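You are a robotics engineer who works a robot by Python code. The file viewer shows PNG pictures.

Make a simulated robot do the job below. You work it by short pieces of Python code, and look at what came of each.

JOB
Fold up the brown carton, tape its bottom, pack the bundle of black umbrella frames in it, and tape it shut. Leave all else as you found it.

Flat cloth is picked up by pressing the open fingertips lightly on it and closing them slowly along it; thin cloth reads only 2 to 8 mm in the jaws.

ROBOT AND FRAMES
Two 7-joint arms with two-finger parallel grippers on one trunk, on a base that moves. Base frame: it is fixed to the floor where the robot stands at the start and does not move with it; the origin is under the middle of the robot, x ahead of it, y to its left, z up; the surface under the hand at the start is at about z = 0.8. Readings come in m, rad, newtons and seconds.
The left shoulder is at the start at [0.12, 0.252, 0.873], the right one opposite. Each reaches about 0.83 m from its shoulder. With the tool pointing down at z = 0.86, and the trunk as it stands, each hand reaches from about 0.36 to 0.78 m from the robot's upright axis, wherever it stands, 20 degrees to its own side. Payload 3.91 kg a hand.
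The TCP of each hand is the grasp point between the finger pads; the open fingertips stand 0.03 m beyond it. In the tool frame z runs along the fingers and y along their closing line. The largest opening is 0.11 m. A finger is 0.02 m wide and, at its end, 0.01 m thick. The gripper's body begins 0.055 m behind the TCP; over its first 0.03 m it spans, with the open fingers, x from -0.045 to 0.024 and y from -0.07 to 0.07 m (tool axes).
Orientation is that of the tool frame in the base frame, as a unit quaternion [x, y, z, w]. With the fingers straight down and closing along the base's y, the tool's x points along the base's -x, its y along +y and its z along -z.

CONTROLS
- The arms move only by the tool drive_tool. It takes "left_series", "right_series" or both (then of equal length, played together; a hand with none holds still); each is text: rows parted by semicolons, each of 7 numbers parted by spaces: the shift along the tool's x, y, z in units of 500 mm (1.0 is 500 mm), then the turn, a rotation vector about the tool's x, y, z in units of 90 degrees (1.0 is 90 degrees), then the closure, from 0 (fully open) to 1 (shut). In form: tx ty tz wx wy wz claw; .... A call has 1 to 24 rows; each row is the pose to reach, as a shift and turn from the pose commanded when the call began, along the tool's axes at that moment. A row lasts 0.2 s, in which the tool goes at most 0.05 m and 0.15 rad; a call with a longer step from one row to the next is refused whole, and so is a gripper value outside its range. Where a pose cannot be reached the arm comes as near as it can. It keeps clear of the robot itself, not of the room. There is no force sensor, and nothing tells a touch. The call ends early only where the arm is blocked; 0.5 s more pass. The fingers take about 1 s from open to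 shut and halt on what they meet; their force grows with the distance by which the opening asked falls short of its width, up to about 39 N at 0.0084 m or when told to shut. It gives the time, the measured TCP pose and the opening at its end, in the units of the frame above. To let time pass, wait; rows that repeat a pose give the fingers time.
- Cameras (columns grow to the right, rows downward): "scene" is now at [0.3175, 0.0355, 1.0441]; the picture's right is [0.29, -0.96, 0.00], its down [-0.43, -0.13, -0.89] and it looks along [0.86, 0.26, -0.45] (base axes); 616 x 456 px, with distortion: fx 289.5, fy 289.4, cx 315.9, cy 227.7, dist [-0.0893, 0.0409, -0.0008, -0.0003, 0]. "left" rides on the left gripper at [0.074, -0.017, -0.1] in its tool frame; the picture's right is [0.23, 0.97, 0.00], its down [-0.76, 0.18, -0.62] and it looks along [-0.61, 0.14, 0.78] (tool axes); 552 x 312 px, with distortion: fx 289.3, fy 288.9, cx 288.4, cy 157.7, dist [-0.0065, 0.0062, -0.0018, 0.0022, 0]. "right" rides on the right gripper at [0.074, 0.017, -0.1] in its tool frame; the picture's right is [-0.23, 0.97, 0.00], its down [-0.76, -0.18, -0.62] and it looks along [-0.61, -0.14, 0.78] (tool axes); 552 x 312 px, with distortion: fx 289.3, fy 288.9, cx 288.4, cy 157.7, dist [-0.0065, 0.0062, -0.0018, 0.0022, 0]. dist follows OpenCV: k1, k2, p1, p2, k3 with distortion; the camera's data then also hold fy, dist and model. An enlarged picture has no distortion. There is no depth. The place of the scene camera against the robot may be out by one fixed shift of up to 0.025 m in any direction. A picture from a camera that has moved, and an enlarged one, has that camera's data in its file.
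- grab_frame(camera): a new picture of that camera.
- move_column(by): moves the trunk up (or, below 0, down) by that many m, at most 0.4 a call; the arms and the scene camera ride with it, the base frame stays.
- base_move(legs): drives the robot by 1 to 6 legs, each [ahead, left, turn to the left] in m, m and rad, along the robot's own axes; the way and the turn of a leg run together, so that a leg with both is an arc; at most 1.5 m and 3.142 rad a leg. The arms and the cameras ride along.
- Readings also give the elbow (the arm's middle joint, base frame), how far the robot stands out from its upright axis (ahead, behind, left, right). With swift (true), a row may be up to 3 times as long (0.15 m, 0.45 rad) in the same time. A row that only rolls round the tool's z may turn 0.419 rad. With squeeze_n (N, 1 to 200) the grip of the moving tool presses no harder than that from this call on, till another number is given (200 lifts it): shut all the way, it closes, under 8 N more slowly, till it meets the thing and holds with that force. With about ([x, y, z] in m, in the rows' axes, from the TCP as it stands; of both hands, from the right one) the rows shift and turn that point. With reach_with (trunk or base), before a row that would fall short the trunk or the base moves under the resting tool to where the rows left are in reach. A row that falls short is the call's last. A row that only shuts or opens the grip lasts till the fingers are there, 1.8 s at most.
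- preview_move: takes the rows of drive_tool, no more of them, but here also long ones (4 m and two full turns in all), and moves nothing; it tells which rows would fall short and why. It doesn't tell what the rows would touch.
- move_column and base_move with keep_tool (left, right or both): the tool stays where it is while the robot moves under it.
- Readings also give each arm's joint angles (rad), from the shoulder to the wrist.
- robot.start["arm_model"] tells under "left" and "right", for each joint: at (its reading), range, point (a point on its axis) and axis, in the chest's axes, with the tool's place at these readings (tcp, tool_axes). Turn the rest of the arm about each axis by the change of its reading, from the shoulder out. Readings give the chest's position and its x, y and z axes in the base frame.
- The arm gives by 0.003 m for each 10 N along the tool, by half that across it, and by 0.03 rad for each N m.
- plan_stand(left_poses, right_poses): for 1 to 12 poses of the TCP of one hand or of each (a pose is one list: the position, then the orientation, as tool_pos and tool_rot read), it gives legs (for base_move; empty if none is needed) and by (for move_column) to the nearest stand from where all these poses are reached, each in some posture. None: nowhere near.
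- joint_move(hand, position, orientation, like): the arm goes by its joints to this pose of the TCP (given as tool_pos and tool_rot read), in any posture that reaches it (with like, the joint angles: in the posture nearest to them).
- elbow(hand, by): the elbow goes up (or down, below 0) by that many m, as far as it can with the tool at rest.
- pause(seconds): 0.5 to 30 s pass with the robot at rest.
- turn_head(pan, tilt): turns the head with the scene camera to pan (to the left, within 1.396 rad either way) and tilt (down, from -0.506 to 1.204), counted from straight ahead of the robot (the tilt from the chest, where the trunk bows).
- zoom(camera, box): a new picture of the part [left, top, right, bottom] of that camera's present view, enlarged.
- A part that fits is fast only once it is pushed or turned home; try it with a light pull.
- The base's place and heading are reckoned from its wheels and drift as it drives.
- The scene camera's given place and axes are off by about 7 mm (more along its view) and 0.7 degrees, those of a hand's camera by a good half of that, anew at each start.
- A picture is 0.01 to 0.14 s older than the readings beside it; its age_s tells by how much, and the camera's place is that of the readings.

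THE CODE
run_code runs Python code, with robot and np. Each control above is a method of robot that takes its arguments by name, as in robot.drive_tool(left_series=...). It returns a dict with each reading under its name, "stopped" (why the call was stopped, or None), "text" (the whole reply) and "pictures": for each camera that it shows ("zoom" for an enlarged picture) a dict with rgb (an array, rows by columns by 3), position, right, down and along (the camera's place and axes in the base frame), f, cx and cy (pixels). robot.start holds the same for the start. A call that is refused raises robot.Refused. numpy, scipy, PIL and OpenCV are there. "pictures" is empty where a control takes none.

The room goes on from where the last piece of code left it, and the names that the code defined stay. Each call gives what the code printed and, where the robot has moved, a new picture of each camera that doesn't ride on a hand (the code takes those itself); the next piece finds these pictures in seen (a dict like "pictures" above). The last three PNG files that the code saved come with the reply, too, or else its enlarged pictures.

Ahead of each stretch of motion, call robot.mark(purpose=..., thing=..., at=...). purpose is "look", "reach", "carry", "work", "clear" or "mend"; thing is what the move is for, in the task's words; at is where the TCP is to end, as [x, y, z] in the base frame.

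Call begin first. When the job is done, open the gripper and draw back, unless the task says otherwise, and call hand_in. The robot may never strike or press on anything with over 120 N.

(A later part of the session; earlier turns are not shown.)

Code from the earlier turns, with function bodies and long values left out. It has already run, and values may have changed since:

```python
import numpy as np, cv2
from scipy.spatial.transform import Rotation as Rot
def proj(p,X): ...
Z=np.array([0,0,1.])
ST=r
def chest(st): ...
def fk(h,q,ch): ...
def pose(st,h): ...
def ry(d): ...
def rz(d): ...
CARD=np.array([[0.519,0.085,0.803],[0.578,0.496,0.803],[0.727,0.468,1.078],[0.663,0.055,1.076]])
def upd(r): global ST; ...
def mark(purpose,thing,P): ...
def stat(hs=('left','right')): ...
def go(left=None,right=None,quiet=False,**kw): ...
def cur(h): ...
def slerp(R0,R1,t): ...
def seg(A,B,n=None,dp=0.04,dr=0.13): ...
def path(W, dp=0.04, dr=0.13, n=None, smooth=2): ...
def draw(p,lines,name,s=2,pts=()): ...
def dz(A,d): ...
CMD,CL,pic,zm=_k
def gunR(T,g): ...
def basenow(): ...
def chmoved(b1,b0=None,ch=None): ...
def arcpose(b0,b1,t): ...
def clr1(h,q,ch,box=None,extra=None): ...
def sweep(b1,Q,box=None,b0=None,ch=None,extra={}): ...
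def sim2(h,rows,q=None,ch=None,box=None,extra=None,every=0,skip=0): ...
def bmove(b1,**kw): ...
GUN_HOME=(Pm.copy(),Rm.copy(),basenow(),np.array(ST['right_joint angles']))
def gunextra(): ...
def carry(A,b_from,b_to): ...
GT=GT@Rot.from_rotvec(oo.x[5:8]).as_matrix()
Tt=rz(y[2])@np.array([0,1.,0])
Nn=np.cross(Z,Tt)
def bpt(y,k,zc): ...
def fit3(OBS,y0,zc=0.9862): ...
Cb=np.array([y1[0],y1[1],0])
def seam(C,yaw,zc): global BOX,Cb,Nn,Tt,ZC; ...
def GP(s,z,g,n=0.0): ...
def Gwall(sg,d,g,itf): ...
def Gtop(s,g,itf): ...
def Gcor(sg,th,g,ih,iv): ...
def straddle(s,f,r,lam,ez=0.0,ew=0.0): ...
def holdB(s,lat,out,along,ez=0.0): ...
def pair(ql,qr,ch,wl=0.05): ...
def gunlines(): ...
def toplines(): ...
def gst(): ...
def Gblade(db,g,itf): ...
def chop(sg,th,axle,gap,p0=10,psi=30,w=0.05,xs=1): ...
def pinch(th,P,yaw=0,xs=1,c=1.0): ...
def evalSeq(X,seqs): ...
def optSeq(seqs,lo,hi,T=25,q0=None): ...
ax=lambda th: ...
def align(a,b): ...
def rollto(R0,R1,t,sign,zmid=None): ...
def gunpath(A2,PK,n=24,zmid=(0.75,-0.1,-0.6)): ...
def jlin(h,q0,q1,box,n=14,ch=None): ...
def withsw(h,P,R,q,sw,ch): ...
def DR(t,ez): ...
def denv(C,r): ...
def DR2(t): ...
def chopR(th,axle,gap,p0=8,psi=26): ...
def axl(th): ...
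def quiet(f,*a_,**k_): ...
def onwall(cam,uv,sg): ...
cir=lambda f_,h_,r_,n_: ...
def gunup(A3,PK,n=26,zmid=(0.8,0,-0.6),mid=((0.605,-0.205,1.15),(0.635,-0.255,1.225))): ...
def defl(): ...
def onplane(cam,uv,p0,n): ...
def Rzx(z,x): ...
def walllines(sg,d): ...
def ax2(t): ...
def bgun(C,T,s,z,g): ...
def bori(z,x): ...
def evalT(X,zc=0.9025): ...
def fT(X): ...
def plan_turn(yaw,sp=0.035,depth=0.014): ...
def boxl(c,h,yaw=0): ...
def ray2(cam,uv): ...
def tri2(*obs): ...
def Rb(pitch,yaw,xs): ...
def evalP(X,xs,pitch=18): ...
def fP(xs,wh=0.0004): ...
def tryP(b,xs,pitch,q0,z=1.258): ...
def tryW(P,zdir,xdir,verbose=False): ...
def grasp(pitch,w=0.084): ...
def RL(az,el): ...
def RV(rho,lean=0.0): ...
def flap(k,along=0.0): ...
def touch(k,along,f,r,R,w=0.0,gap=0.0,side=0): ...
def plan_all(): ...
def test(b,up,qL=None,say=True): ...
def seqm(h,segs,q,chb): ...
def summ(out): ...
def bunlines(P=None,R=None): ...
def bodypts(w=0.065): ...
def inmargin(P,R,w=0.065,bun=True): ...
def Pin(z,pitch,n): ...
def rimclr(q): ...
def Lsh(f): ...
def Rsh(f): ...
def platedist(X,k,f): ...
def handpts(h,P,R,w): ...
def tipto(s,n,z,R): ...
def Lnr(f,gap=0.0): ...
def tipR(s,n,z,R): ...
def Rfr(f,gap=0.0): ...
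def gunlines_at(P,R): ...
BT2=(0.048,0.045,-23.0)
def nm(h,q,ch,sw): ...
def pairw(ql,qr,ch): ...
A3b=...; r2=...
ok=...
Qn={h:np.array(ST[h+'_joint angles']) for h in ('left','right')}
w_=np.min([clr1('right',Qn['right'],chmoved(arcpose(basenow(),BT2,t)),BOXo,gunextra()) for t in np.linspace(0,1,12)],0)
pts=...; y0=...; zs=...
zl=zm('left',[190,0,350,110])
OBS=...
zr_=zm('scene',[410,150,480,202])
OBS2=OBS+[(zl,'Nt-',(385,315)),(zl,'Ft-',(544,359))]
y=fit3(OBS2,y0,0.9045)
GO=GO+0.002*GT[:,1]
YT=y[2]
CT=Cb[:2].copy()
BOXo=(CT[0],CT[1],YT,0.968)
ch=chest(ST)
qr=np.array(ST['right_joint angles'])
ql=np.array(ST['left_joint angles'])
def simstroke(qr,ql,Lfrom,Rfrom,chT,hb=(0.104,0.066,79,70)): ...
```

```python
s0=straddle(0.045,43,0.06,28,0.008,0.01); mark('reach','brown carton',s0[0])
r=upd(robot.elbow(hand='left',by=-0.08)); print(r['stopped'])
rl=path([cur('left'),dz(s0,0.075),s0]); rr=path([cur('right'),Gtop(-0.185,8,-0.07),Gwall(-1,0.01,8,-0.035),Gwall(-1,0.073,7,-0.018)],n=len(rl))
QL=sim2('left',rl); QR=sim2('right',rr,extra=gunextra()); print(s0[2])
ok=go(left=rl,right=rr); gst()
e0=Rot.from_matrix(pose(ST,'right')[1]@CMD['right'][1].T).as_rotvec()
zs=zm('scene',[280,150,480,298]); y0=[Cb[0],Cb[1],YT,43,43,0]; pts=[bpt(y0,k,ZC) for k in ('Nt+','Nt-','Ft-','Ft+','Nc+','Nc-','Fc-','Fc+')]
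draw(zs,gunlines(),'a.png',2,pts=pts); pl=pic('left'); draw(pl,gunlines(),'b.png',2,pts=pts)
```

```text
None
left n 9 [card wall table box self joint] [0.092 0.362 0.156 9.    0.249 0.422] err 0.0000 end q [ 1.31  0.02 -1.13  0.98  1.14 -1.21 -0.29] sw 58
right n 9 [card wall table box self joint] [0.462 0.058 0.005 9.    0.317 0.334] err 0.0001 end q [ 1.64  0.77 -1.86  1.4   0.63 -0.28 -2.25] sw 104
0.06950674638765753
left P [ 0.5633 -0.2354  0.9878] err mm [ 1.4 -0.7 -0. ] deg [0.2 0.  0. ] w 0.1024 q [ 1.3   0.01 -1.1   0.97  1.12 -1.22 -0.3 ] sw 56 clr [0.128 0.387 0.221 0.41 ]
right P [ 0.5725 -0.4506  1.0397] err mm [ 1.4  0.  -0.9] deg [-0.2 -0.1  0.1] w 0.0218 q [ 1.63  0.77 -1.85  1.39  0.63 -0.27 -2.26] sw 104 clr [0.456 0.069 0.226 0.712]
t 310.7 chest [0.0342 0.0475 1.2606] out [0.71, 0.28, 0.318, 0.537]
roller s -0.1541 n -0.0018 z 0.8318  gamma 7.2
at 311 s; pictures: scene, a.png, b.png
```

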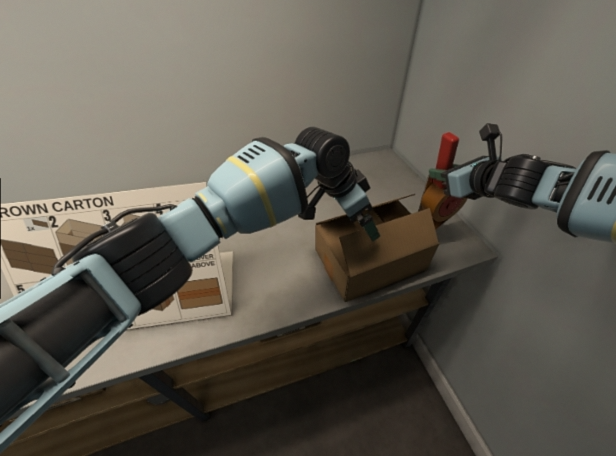

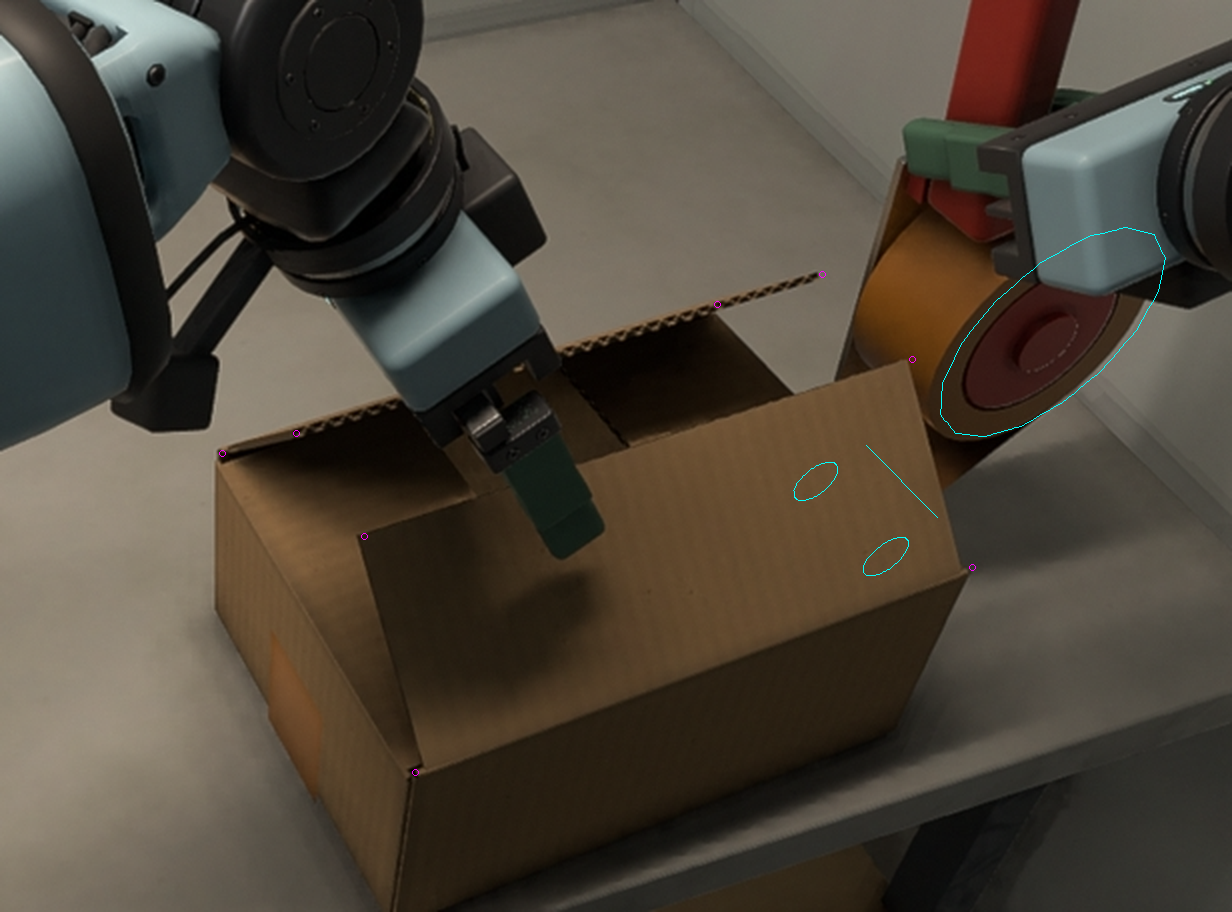

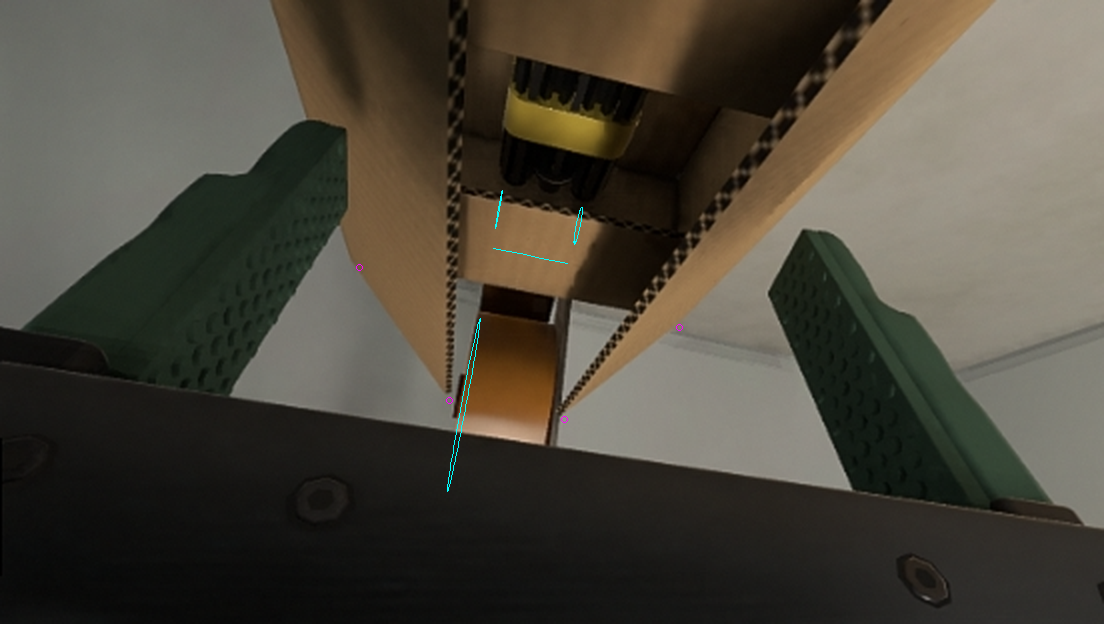

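```python
Cn=Cb+0.0008*Nn; seam(Cn[:2],YT,0.9042)
rl=[straddle(0.045,f,0.06,28,ez) for f,ez in ((46,0.001),(57,0.0),(68,-0.001),(78,-0.003),(86,-0.005),(90,-0.006))]
rr=seg(cur('right'),Gwall(-1,0.073,5.5,-0.002),6)
mark('work','brown carton',rl[-1][0])
ok=go(left=rl,right=rr); gst(); defl()
zs=zm('scene',[280,150,480,298]); draw(zs,toplines()+gunlines(),'a.png'); pl=pic('left'); draw(pl,toplines()+gunlines(),'b.png')
```

```text
left P [ 0.5615 -0.2352  0.9351] err mm [ 0.3 -0.5  4.7] deg [ 0.   0.1 -0.3] w 0.0524 q [ 1.23 -0.02 -1.11  0.87  1.09 -1.13 -0.38] sw 55 clr [0.118 0.388 0.168 0.38 ]
right P [ 0.5691 -0.4404  1.0406] err mm [-0.4 -0.2  0.1] deg [0.  0.1 0.1] w 0.0218 q [ 1.63  0.77 -1.85  1.41  0.65 -0.29 -2.25] sw 103 clr [0.447 0.07  0.229 0.716]
t 312.9 chest [0.0338 0.0485 1.2606] out [0.704, 0.28, 0.316, 0.537]
roller s -0.1375 n 0.0008 z 0.8328  gamma 5.5
give deg [ 0.19  0.22 -0.04] about N: -0.20 -> 0.6 N
at 313 s; pictures: scene, a.png, b.png
```

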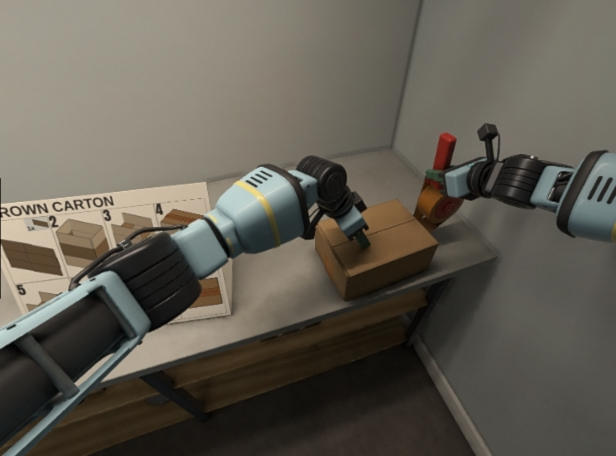

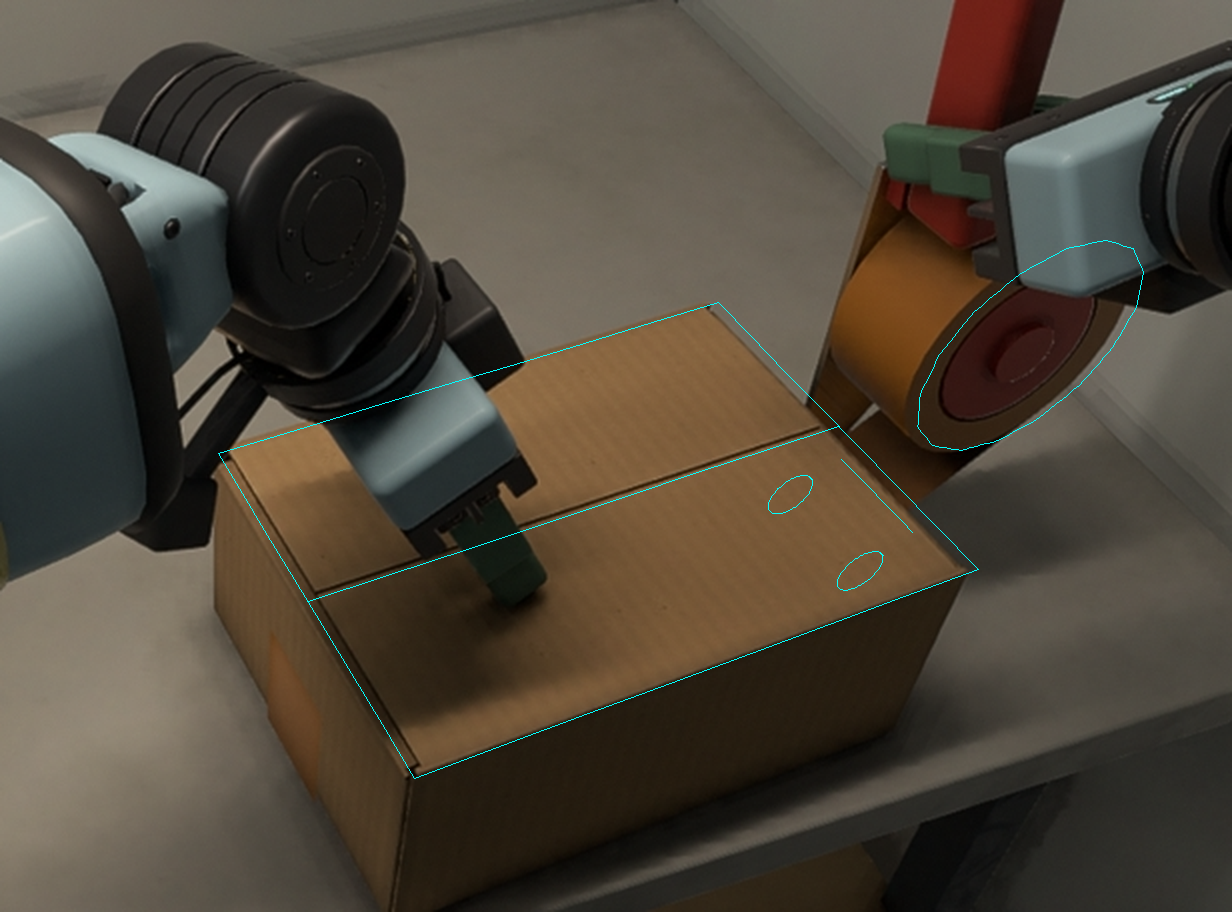

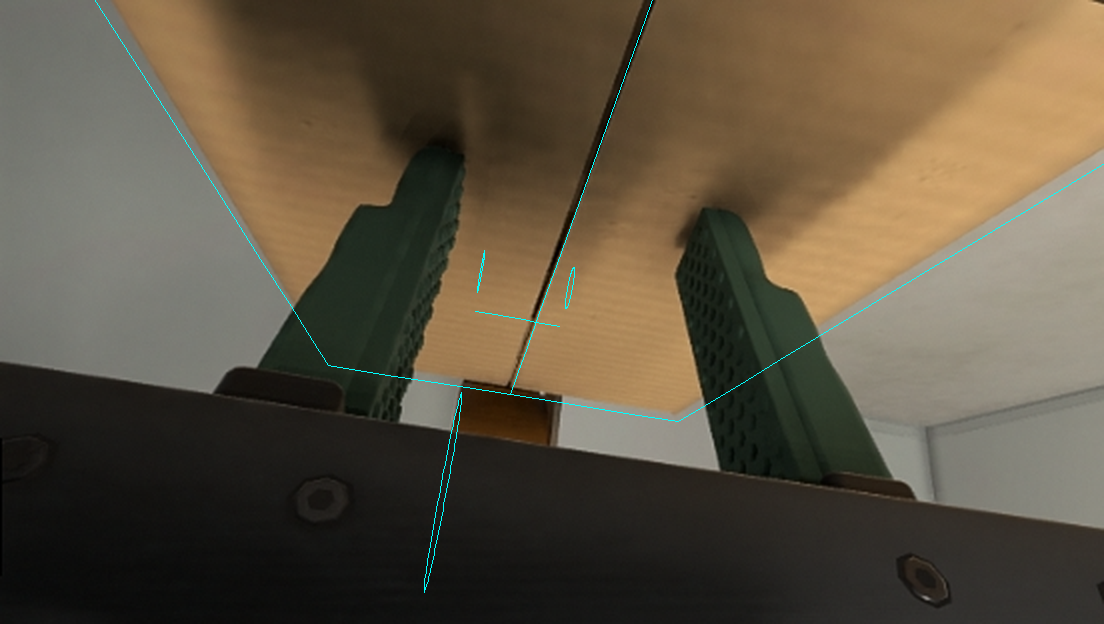

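```python
e0=Rot.from_matrix(pose(ST,'right')[1]@CMD['right'][1].T).as_rotvec()*0.7
A=Gwall(-1,0.073,5.5,0.0155); mark('work','tape it shut',A[0])
ok=go(right=seg(cur('right'),A,3)+[A]); gst(); defl(); stat(('left',))
zs=zm('scene',[280,150,480,298]); draw(zs,toplines()+gunlines(),'a.png')
```

```text
right P [ 0.5688 -0.4272  1.0404] err mm [ 0.4 -4.5 -0.1] deg [-2.5 -0.1 -0. ] w 0.0218 q [ 1.6   0.77 -1.79  1.46  0.55 -0.37 -2.22] sw 100 clr [0.434 0.07  0.228 0.774]
t 313.9 chest [0.0337 0.048  1.2607] out [0.699, 0.28, 0.316, 0.537]
roller s -0.1337 n 0.0001 z 0.8324  gamma 8.0
give deg [-2.54 -0.2  -0.05] about N: 2.55 -> 7.0 N
left P [ 0.5614 -0.2353  0.9351] err mm [ 0.3 -0.6  4.7] deg [ 0.1  0.  -0.1] w 0.0524 q [ 1.23 -0.02 -1.11  0.87  1.09 -1.13 -0.38] sw 55 clr [0.119 0.387 0.168 0.38 ]
t 313.9 chest [0.0337 0.048  1.2607] out [0.699, 0.28, 0.316, 0.537]
at 314 s; pictures: scene, a.png
```

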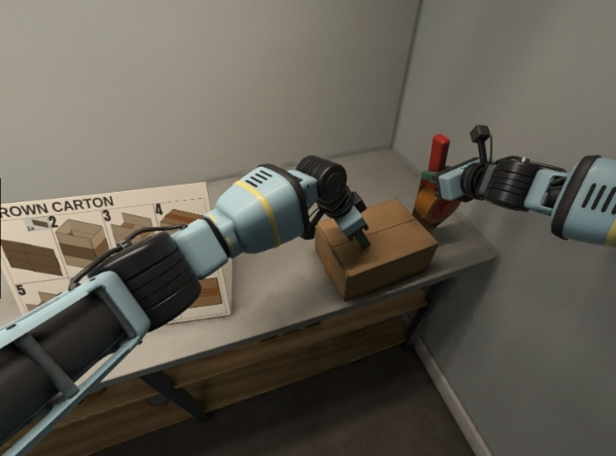

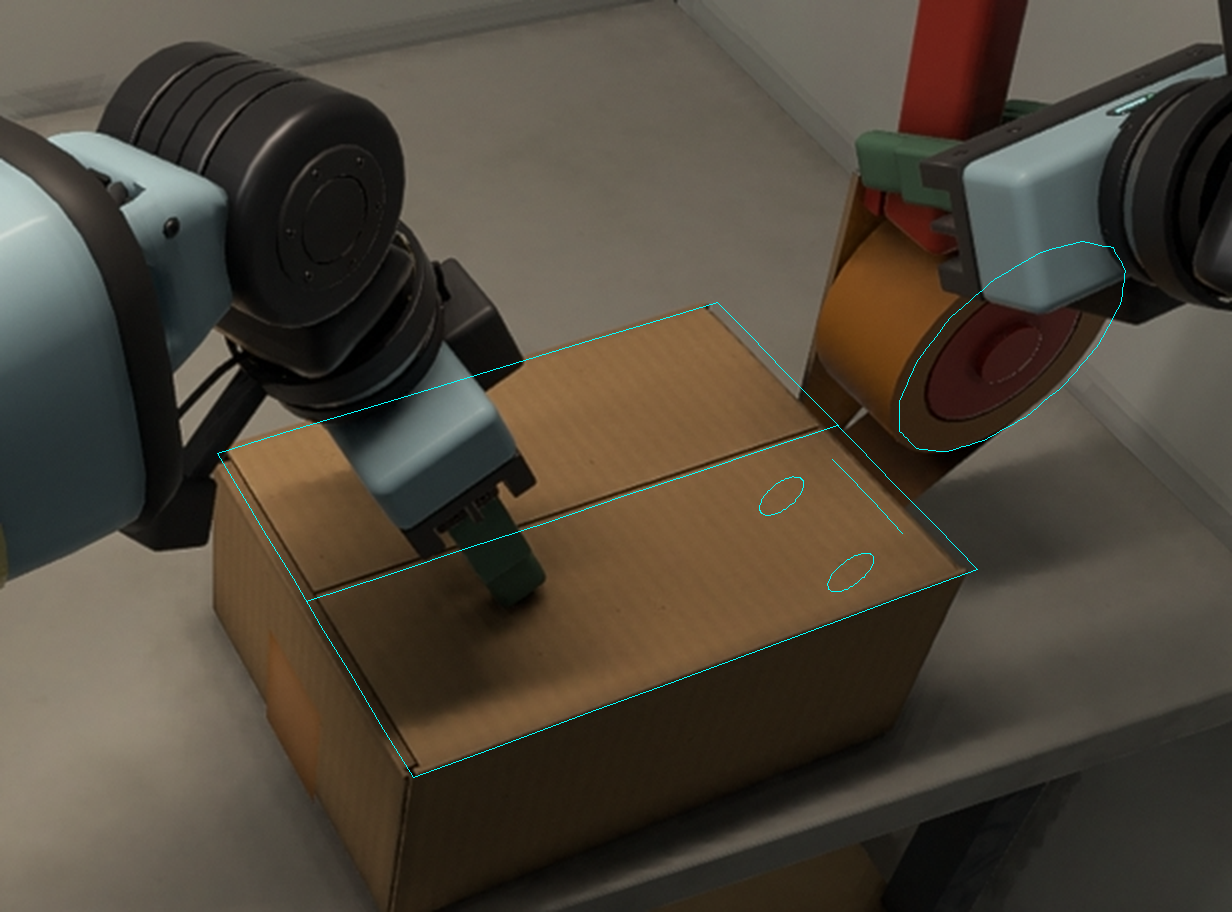

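```python
rows=[Gwall(-1,d,5.5+(0.073-d)*20,0.0163) for d in (0.071,0.063,0.051,0.038,0.025,0.012)]
rows+=[Gcor(-1,th,g,ih,0.003) for th,g,ih in ((0,7,0.015),(25,8,0.012),(50,9,0.008),(72,10,0.005),(90,12,0.0))]
rows+=[Gtop(s,np.interp(s,[-0.115,0.11],[12,38]),0.0048) for s in (-0.10,-0.08,-0.058,-0.036)]
QR=sim2('right',rows,extra=gunextra()); print(pair(np.array(ST['left_joint angles']),QR[-1],chest(ST),0.055))
mark('work','tape it shut',rows[-1][0])
ok=go(right=rows); gst(); defl(); stat(('left',))
zs=zm('scene',[300,160,470,286]); draw(zs,[],'a.png'); pic('left','b.png')
```

```text
right n 15 [card wall table box self joint] [0.318 0.057 0.007 9.    0.278 0.696] err 0.0001 end q [ 1.74  0.61 -1.79  1.81  0.39 -0.93 -2.09] sw 99
[0.04  0.048]
right P [ 0.5609 -0.2831  1.1192] err mm [ 1.7 -0.4  3.8] deg [-0.3 -0.3  0. ] w 0.0218 q [ 1.76  0.6  -1.8   1.81  0.4  -0.93 -2.09] sw 100 clr [0.311 0.101 0.293 0.707]
t 317.4 chest [0.0335 0.0489 1.2606] out [0.635, 0.28, 0.316, 0.486]
roller s -0.0376 n -0.0026 z 0.9170  gamma 21.5
give deg [-0.33 -0.34  0.  ] about N: 0.35 -> 1.0 N
left P [ 0.5615 -0.2352  0.9351] err mm [ 0.3 -0.5  4.7] deg [-0.1  0.  -0.3] w 0.0526 q [ 1.23 -0.02 -1.11  0.87  1.09 -1.12 -0.38] sw 55 clr [0.118 0.388 0.168 0.38 ]
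t 317.4 chest [0.0335 0.0489 1.2606] out [0.635, 0.28, 0.316, 0.486]
at 317 s; pictures: scene, a.png, b.png
```

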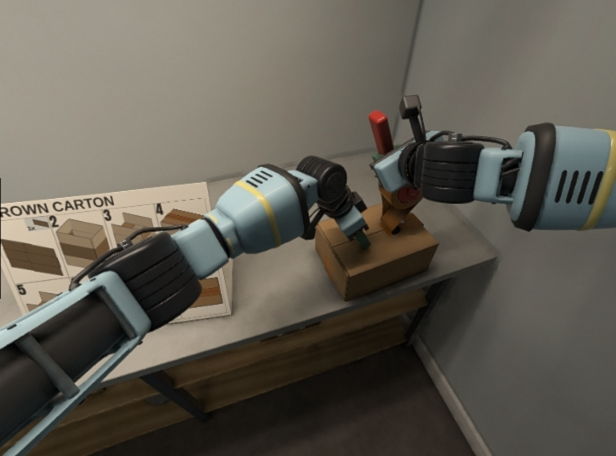

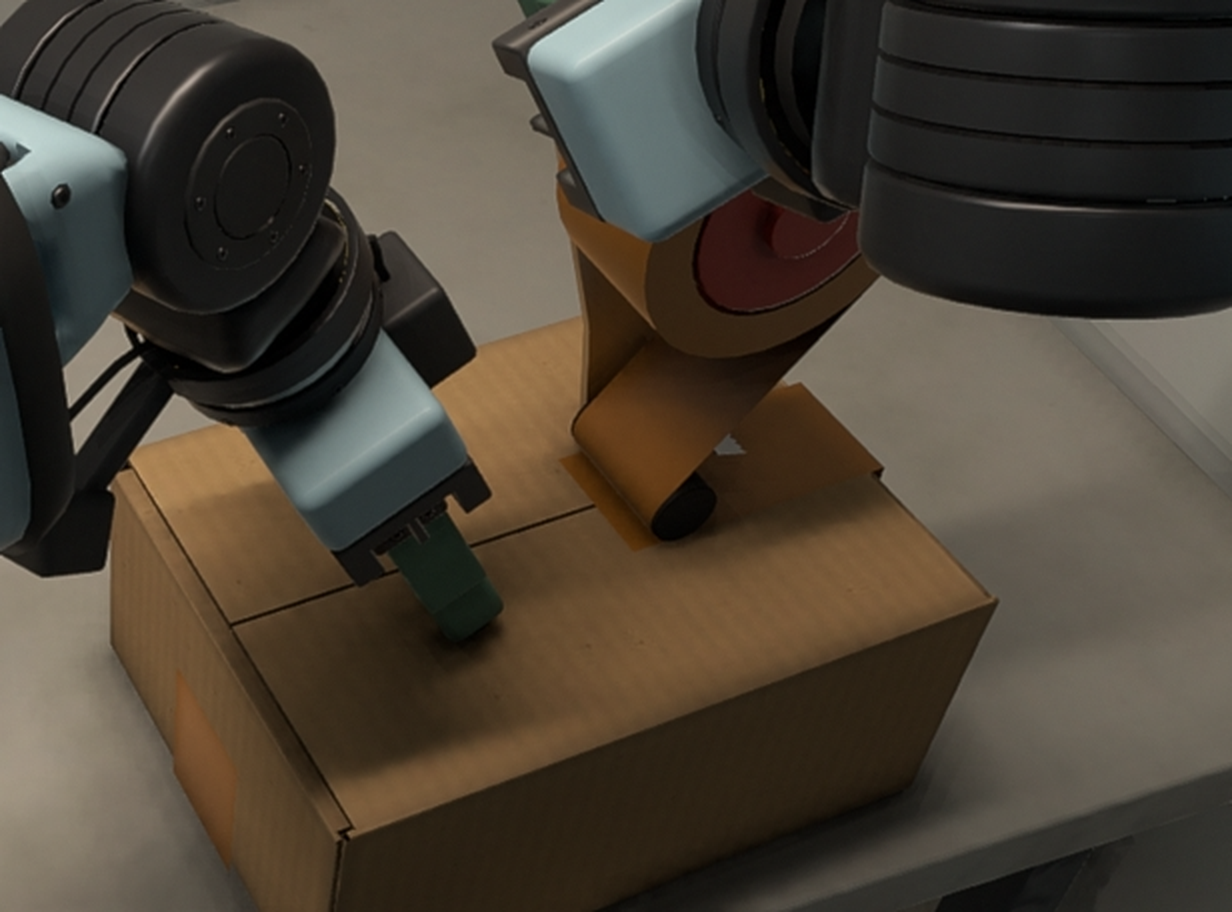

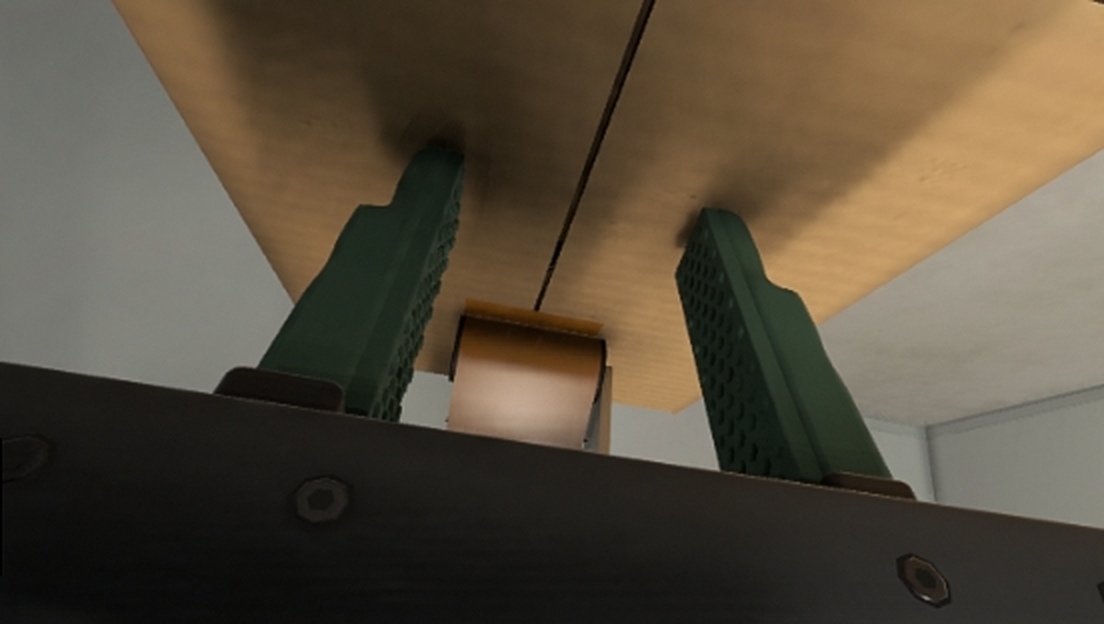

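```python
A=cur('left'); LB=holdB(0.102,0.066,79,70,-0.012)
rl=path([A,(A[0]+0.022*Z+0.003*Tt,A[1],0.6),(LB[0]+0.034*Z,LB[1],1.0)],dr=0.14)+[(LB[0]+0.016*Z,LB[1],1.0),LB]
QL=sim2('left',rl); qr=np.array(ST['right_joint angles']); ch=chest(ST)
print(np.array([pair(q,qr,ch,0.03) for q in QL]).min(0))
def lowest(r):
    X=handpts('left',r[0],r[1],0.11*(1-r[2])); d=X-Cb; m=(np.abs(d@Tt)<0.128)&(np.abs(d@Nn)<0.092); return round(X[m,2].min()-ZC-0.0015,3)
print([lowest(r) for r in rl])
r2=[Gtop(s,np.interp(s,[-0.115,0.11],[12,38]),0.004) for s in (-0.018,0.005,0.03,0.055,0.078,0.098,0.112)]
r3=[Gtop(0.122,41,0.003),GP(0.1325,ZC+0.0105,44),GP(0.1345,ZC+0.001,46),Gwall(1,0.008,48,0.005),Gwall(1,0.012,48.5,0.0095)]+[Gwall(1,d,48.5,0.0095) for d in (0.022,0.035,0.048,0.06)]
r4=[Gwall(1,0.06,41,0.0085),Gblade(0.034,36,0.0085),Gblade(0.0335,31,0.0085)]
QR=sim2('right',r2+r3+r4,extra=gunextra()); print(np.array([pair(QL[-1],q,ch,0.0) for q in QR]).T)
```

```text
left n 13 [card wall table box self joint] [0.119 0.379 0.086 9.    0.098 0.417] err 0.0001 end q [ 0.53  0.02 -1.15  1.46 -0.99 -1.11  1.44] sw 27
[0.038 0.055]
[np.float64(0.01), np.float64(0.011), np.float64(0.012), np.float64(0.012), np.float64(0.013), np.float64(0.014), np.float64(0.015), np.float64(0.017), np.float64(0.019), np.float64(0.02), np.float64(0.022), np.float64(0.004), np.float64(-0.012)]
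right n 19 [card wall table box self joint] [0.083 0.105 0.018 9.    0.152 0.231] err 0.0001 end q [ 1.62  0.07 -1.91  1.7   0.23 -1.38 -1.92] sw 100
[[0.15  0.138 0.129 0.12  0.116 0.118 0.122 0.112 0.101 0.087 0.074 0.069
  0.06  0.049 0.038 0.028 0.05  0.068 0.081]
 [0.108 0.088 0.069 0.053 0.042 0.038 0.037 0.039 0.042 0.042 0.041 0.04
  0.041 0.039 0.04  0.042 0.039 0.037 0.036]]
at 317 s; pictures: none, as the robot has not moved
```

```python
mark('work','tape it shut',r2[-1][0])
ok=go(left=rl,right=[cur('right')]*(len(rl)-1)+r2); gst(); defl()
zs=zm('scene',[290,160,460,300]); draw(zs,[],'a.png'); pl=pic('left'); draw(pl,toplines()+gunlines(),'b.png')
```

```text
left P [ 0.4645 -0.1839  0.9176] err mm [-1.   0.2  9. ] deg [-1.3 -1.7  0.1] w 0.0 q [ 0.55  0.02 -1.17  1.47 -1.01 -1.13  1.46] sw 29 clr [0.212 0.402 0.086 0.424]
right P [ 0.545  -0.0771  1.0959] err mm [-0.7  1.4  2.1] deg [-1.1 -0.2 -0.1] w 0.0218 q [ 1.71  0.04 -1.86  1.74  0.31 -1.48 -2.06] sw 102 clr [0.17  0.248 0.251 0.446]
t 321.5 chest [0.032  0.048  1.2605] out [0.542, 0.28, 0.318, 0.316]
roller s 0.1100 n 0.0002 z 0.9179  gamma 39.1
give deg [-1.09 -0.32 -0.1 ] about N: 1.11 -> 3.1 N
at 322 s; pictures: scene, a.png, b.png
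```

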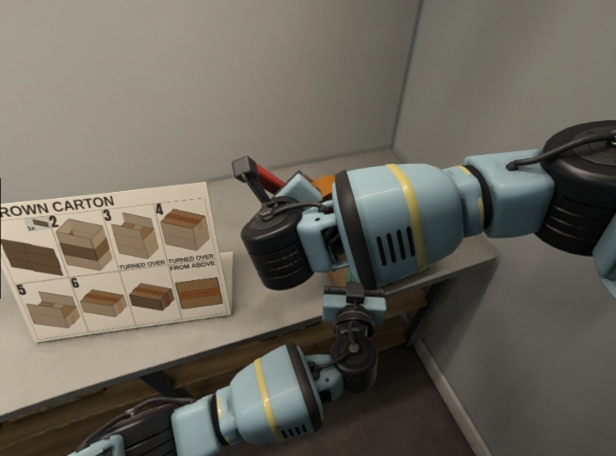

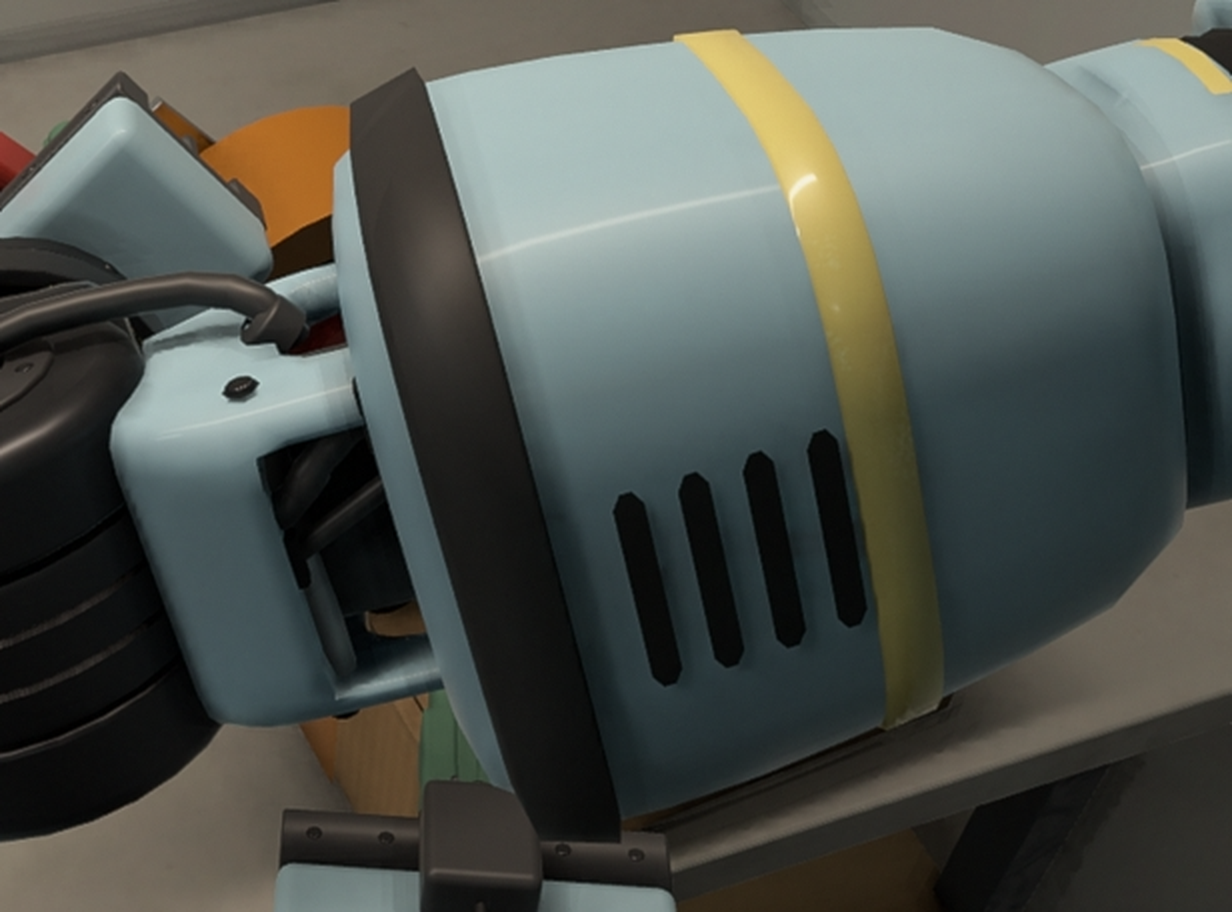

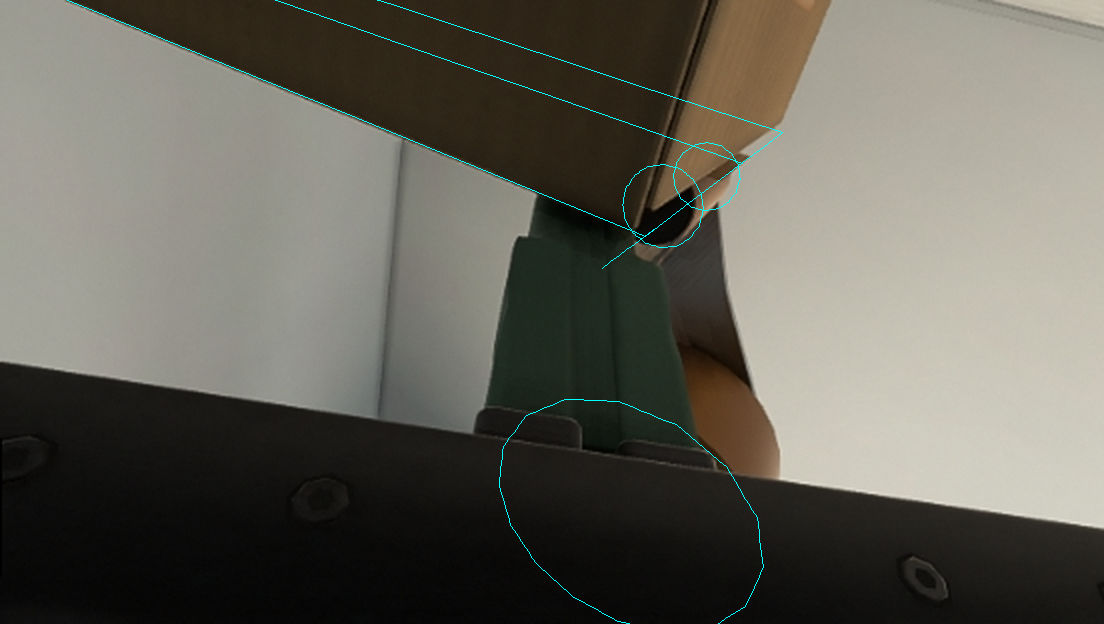

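```python
mark('work','tape it shut',r3[-1][0])
ok=go(right=r3); gst(); defl(); stat(('left',))
zl=zm('left',[300,0,500,135]); draw(zl,toplines()+gunlines(),'a.png')
```

```text
right P [ 0.5423 -0.0303  1.003 ] err mm [-0.4  3.2 -0.8] deg [1.9 0.3 0.4] w 0.0218 q [ 1.56 -0.16 -2.02  1.52  0.2  -1.52 -2.03] sw 103 clr [0.116 0.316 0.154 0.239]
t 323.8 chest [0.0325 0.0481 1.2605] out [0.522, 0.28, 0.318, 0.314]
roller s 0.1346 n -0.0003 z 0.8404  gamma 46.6
give deg [1.9  0.22 0.39] about N: -1.91 -> 5.2 N
left P [ 0.4667 -0.1847  0.9185] err mm [ 1.2 -0.7  9.9] deg [-1.2 -1.6  0. ] w 0.0 q [ 0.55  0.02 -1.17  1.47 -1.01 -1.13  1.46] sw 29 clr [0.211 0.402 0.085 0.425]
t 323.8 chest [0.0325 0.0481 1.2605] out [0.522, 0.28, 0.318, 0.314]
at 324 s; pictures: scene, a.png
```

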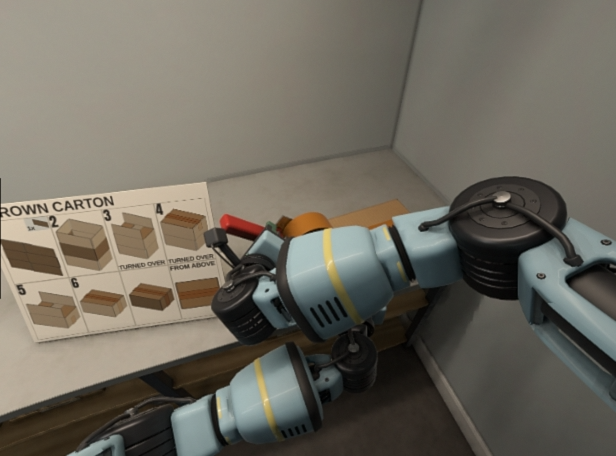

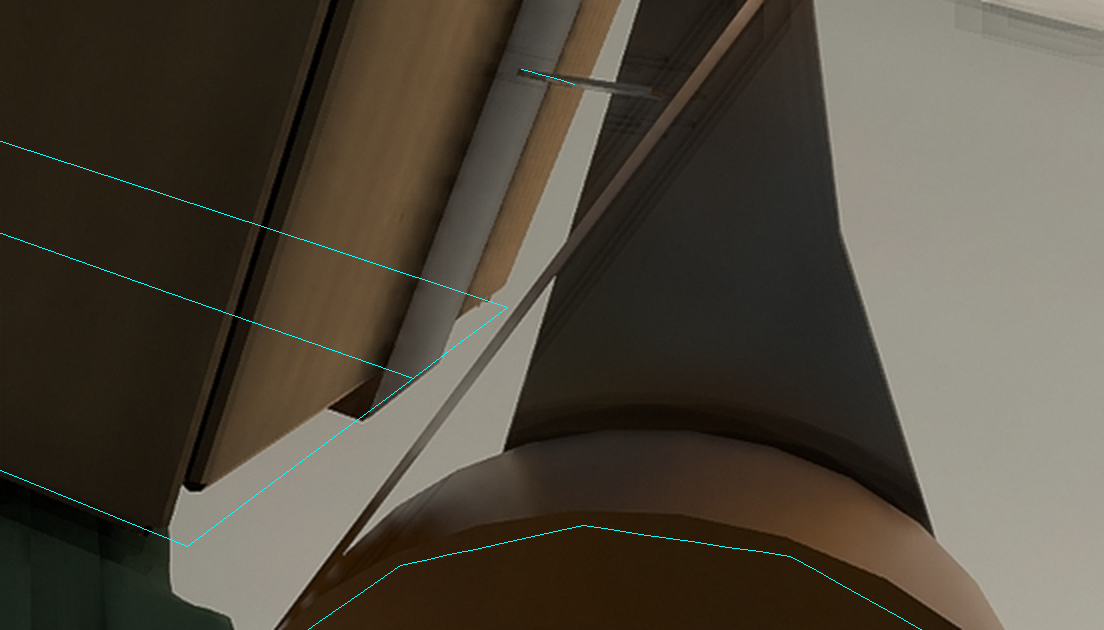

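```python
mark('work','tape it shut',r4[-1][0])
ok=go(right=r4); gst(); defl()
zl=zm('left',[300,0,500,135]); draw(zl,[],'a.png')
```

```text
right P [ 0.5454 -0.0777  1.0425] err mm [-0.6  4.9  2.3] deg [2.1 0.  0.8] w 0.0218 q [ 1.61  0.08 -1.88  1.72  0.23 -1.36 -1.91] sw 99 clr [0.156 0.238 0.209 0.483]
t 324.8 chest [0.032  0.048  1.2605] out [0.543, 0.28, 0.318, 0.318]
roller s 0.1426 n -0.0012 z 0.8483  gamma 28.9
give deg [ 2.08 -0.04  0.8 ] about N: -2.07 -> 5.7 N
at 325 s; pictures: scene, a.png
```

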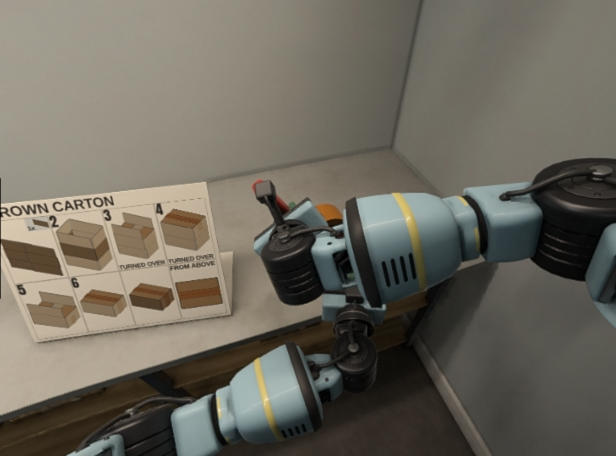

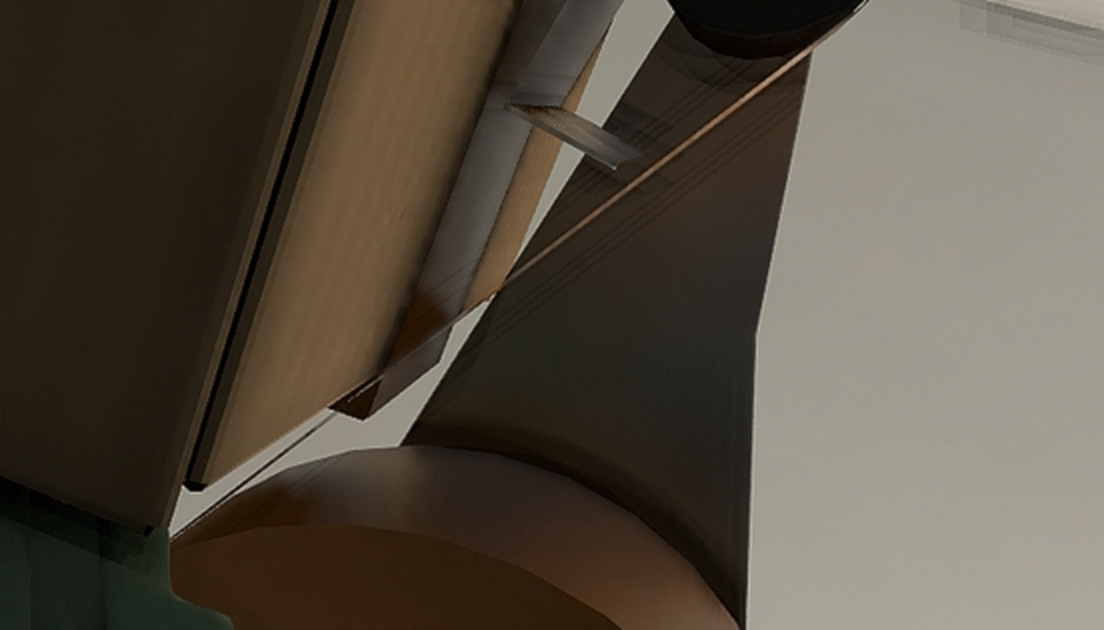

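```python
A=cur('right'); W1=(A[0]+0.026*Tt+0.014*Z,A[1],1.0)
mark('clear','tape gun',W1[0])
ok=go(right=[W1]); gst()
zl=zm('left',[300,0,500,135]); draw(zl,[],'a.png')
print(GUN_HOME); print(CARD)
```

```text
right P [ 0.5452 -0.0569  1.0545] err mm [ 1.  -0.3  0.3] deg [ 0.1 -0.1  0.1] w 0.0218 q [ 1.62  0.02 -1.87  1.69  0.26 -1.42 -1.94] sw 99 clr [0.147 0.259 0.218 0.417]
t 326.0 chest [0.0338 0.0492 1.2594] out [0.536, 0.28, 0.318, 0.314]
roller s 0.1565 n -0.0015 z 0.8630  gamma 30.9
(array([0.9122, 0.1826, 0.8361]), array([[ 0.0434, -0.9988, -0.0222],
       [-0.8835, -0.0488,  0.4659],
       [-0.4664, -0.0006, -0.8846]]), (np.float64(0.17021516265665962), np.float64(0.10969944576782012), np.float64(56.47352801101149)), array([ 0.967,  1.11 , -1.251,  0.934,  2.03 , -0.826, -1.15 ]))
[[0.519 0.085 0.803]
 [0.578 0.496 0.803]
 [0.727 0.468 1.078]
 [0.663 0.055 1.076]]
at 326 s; pictures: scene, a.png
```

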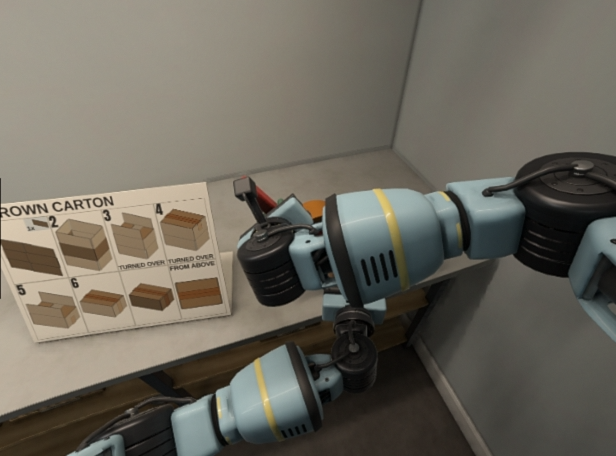

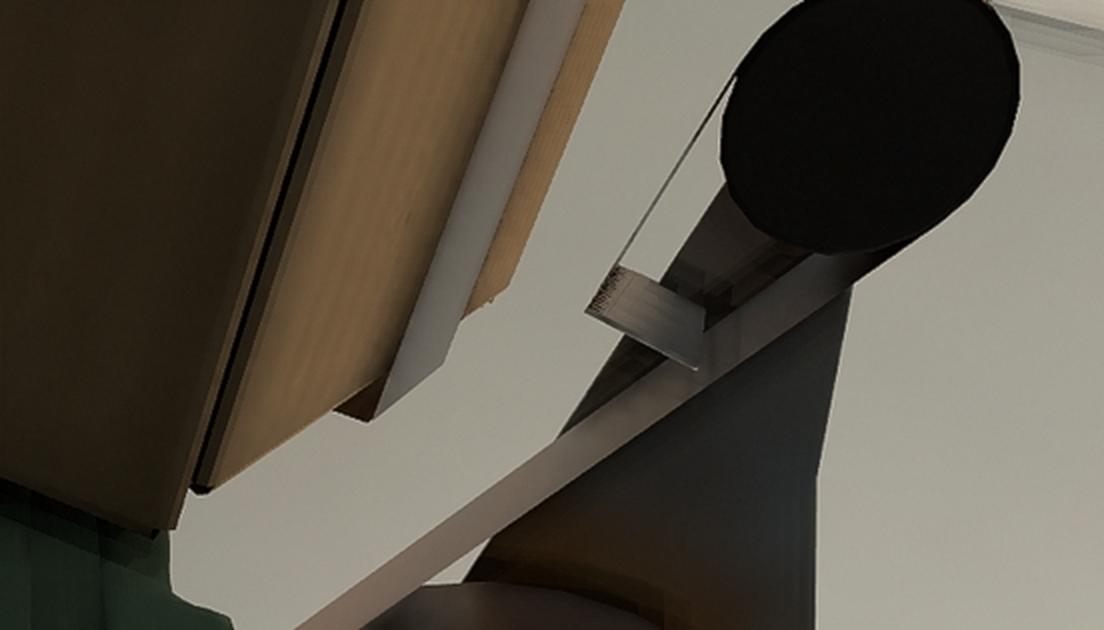

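```python
def Gor(psi,g,phi): return rz(psi)@ry(phi)@gunR(np.array([0,1.,0]),g)@GT.T
HP,HR=GUN_HOME[0],GUN_HOME[1]; print(np.degrees(Rot.from_matrix(Gor(2.8,-90,90)@HR.T).as_rotvec()))
BF1=(0.17,0.11,56.5); b0=basenow(); ch=chest(ST); chF=chmoved(BF1); BOXc=(CT[0],CT[1],YT,0.907)
A=cur('right')
LK=(np.array([0.50,-0.45,1.12]),Gor(-12,-72,22),1.0)
W=[A,(A[0]+0.1*Z,A[1],1.0),(np.array([0.55,-0.25,1.2]),Gor(0,-15,5),1.0),LK]
rr=path(W,dr=0.14); QR=sim2('right',rr,box=BOXc,extra=gunextra(),skip=1,every=2)
camP=LK[0]+LK[1]@np.array([0.074,0.017,-0.1]); cam=dict(position=camP,right=LK[1]@np.array([-0.23,0.97,0]),down=LK[1]@np.array([-0.76,-0.18,-0.62]),along=LK[1]@np.array([-0.61,-0.14,0.78]))
for X in walllines(-1,0.06)[0]:
    d=X-camP; print(np.round(2*(289*np.array([d@cam['right'],d@cam['down']])/(d@cam['along'])+[288,158])),end=' ')
print(camP)
for rel,ps,ph in (((0.56,-0.33,1.3),-20,35),((0.56,-0.33,1.3),-35,45),((0.52,-0.38,1.28),-30,40)):
    CPF=(np.r_[BF1[:2],0]+rz(BF1[2])@np.array(rel),Gor(BF1[2]+ps,-88,ph),1.0); CP=carry(CPF,BF1,b0); print('carry',CP[0],CPF[0])
    r2=path([LK,CP]); Q2=sim2('right',r2,q=QR[-1],box=BOXc,extra=gunextra())
    sweep(BF1,{'right':Q2[-1]},BOXc,extra={'right':gunextra()})
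    r3=path([CPF,(np.array([0.89,0.24,1.22]),slerp(CPF[1],HR,0.6),1.0),(HP+[0,0,0.15],HR,1.0),(HP,HR,1.0)]); Q3=sim2('right',r3,q=Q2[-1],ch=chF,extra=gunextra())
```

```text
[0.565  0.3618 1.3189]
0 [ 1.69  0.03 -1.81  1.73  0.33 -1.45 -1.99] sw 99 [0.138 0.251 0.073 0.005 0.164 0.432] e 0.0000
2 [ 1.76  0.17 -1.67  1.82  0.47 -1.4  -2.01] sw 96 [0.182 0.207 0.127 0.028 0.176 0.575] e 0.0000
4 [ 1.73  0.39 -1.54  1.87  0.6  -1.23 -1.99] sw 90 [0.2   0.146 0.142 0.039 0.206 0.646] e 0.0000
6 [ 1.68  0.57 -1.44  1.86  0.76 -1.06 -1.97] sw 85 [0.21  0.103 0.158 0.053 0.244 0.655] e 0.0000
8 [ 1.62  0.71 -1.36  1.82  0.93 -0.91 -1.95] sw 82 [0.22  0.074 0.176 0.071 0.286 0.69 ] e 0.0000
10 [ 1.54  0.82 -1.31  1.78  1.09 -0.79 -1.93] sw 80 [0.234 0.054 0.194 0.089 0.325 0.735] e 0.0000
12 [ 1.47  0.91 -1.26  1.71  1.29 -0.69 -1.93] sw 79 [0.254 0.042 0.208 0.103 0.354 0.8  ] e 0.0000
14 [ 1.39  0.98 -1.21  1.62  1.55 -0.62 -1.99] sw 79 [0.284 0.035 0.205 0.1   0.372 0.895] e 0.0000
right n 16 [card wall table box self joint] [0.155 0.034 0.108 0.015 0.164 0.473] err 0.0000 end q [ 1.34  1.   -1.18  1.56  1.7  -0.6  -2.04] sw 79
[963.  70.] [1052.   36.] [961.  -5.] [875.  23.] [ 0.4367 -0.5509  1.1597]
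carry [ 0.4425 -0.4744  1.3   ] [0.7543 0.3948 1.3   ]
right n 6 [card wall table box self joint] [0.31  0.022 0.24  0.135 0.334 0.698] err 0.0001 end q [ 1.73  1.1  -1.16  1.81  1.22 -1.09 -0.78] sw 74
right sweep [card wall table box self joint] [0.138 0.023 0.4   0.296 0.334 0.699] end [0.754 0.395 1.3  ]
right n 15 [card wall table box self joint] [ 0.064  0.063 -0.028  9.     0.35   0.722] err 0.0001 end q [ 1.03  1.1  -1.36  0.89  2.11 -0.82 -1.2 ] sw 105
carry [ 0.4425 -0.4744  1.3   ] [0.7543 0.3948 1.3   ]
right n 9 [card wall table box self joint] [0.307 0.024 0.229 0.124 0.319 0.662] err 0.0001 end q [ 1.79  1.   -1.17  1.77  1.15 -1.35 -0.48] sw 73
right sweep [card wall table box self joint] [0.141 0.032 0.403 0.305 0.319 0.662] end [0.754 0.395 1.3  ]
right n 15 [card wall table box self joint] [ 0.063  0.063 -0.028  9.     0.338  0.669] err 0.0001 end q [ 1.01  1.1  -1.32  0.89  2.08 -0.83 -1.19] sw 103
carry [ 0.3867 -0.5056  1.28  ] [0.7739 0.3339 1.28  ]
right n 8 [card wall table box self joint] [0.313 0.017 0.229 0.124 0.335 0.585] err 0.0000 end q [ 1.69  1.24 -1.13  1.93  1.2  -1.18 -0.63] sw 74
right sweep [card wall table box self joint] [0.119 0.012 0.393 0.288 0.335 0.585] end [0.774 0.334 1.28 ]
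right n 14 [card wall table box self joint] [ 0.063  0.063 -0.028  9.     0.357  0.656] err 0.0001 end q [ 1.01  1.1  -1.33  0.89  2.09 -0.83 -1.19] sw 104
at 326 s; pictures: none, as the robot has not moved
```

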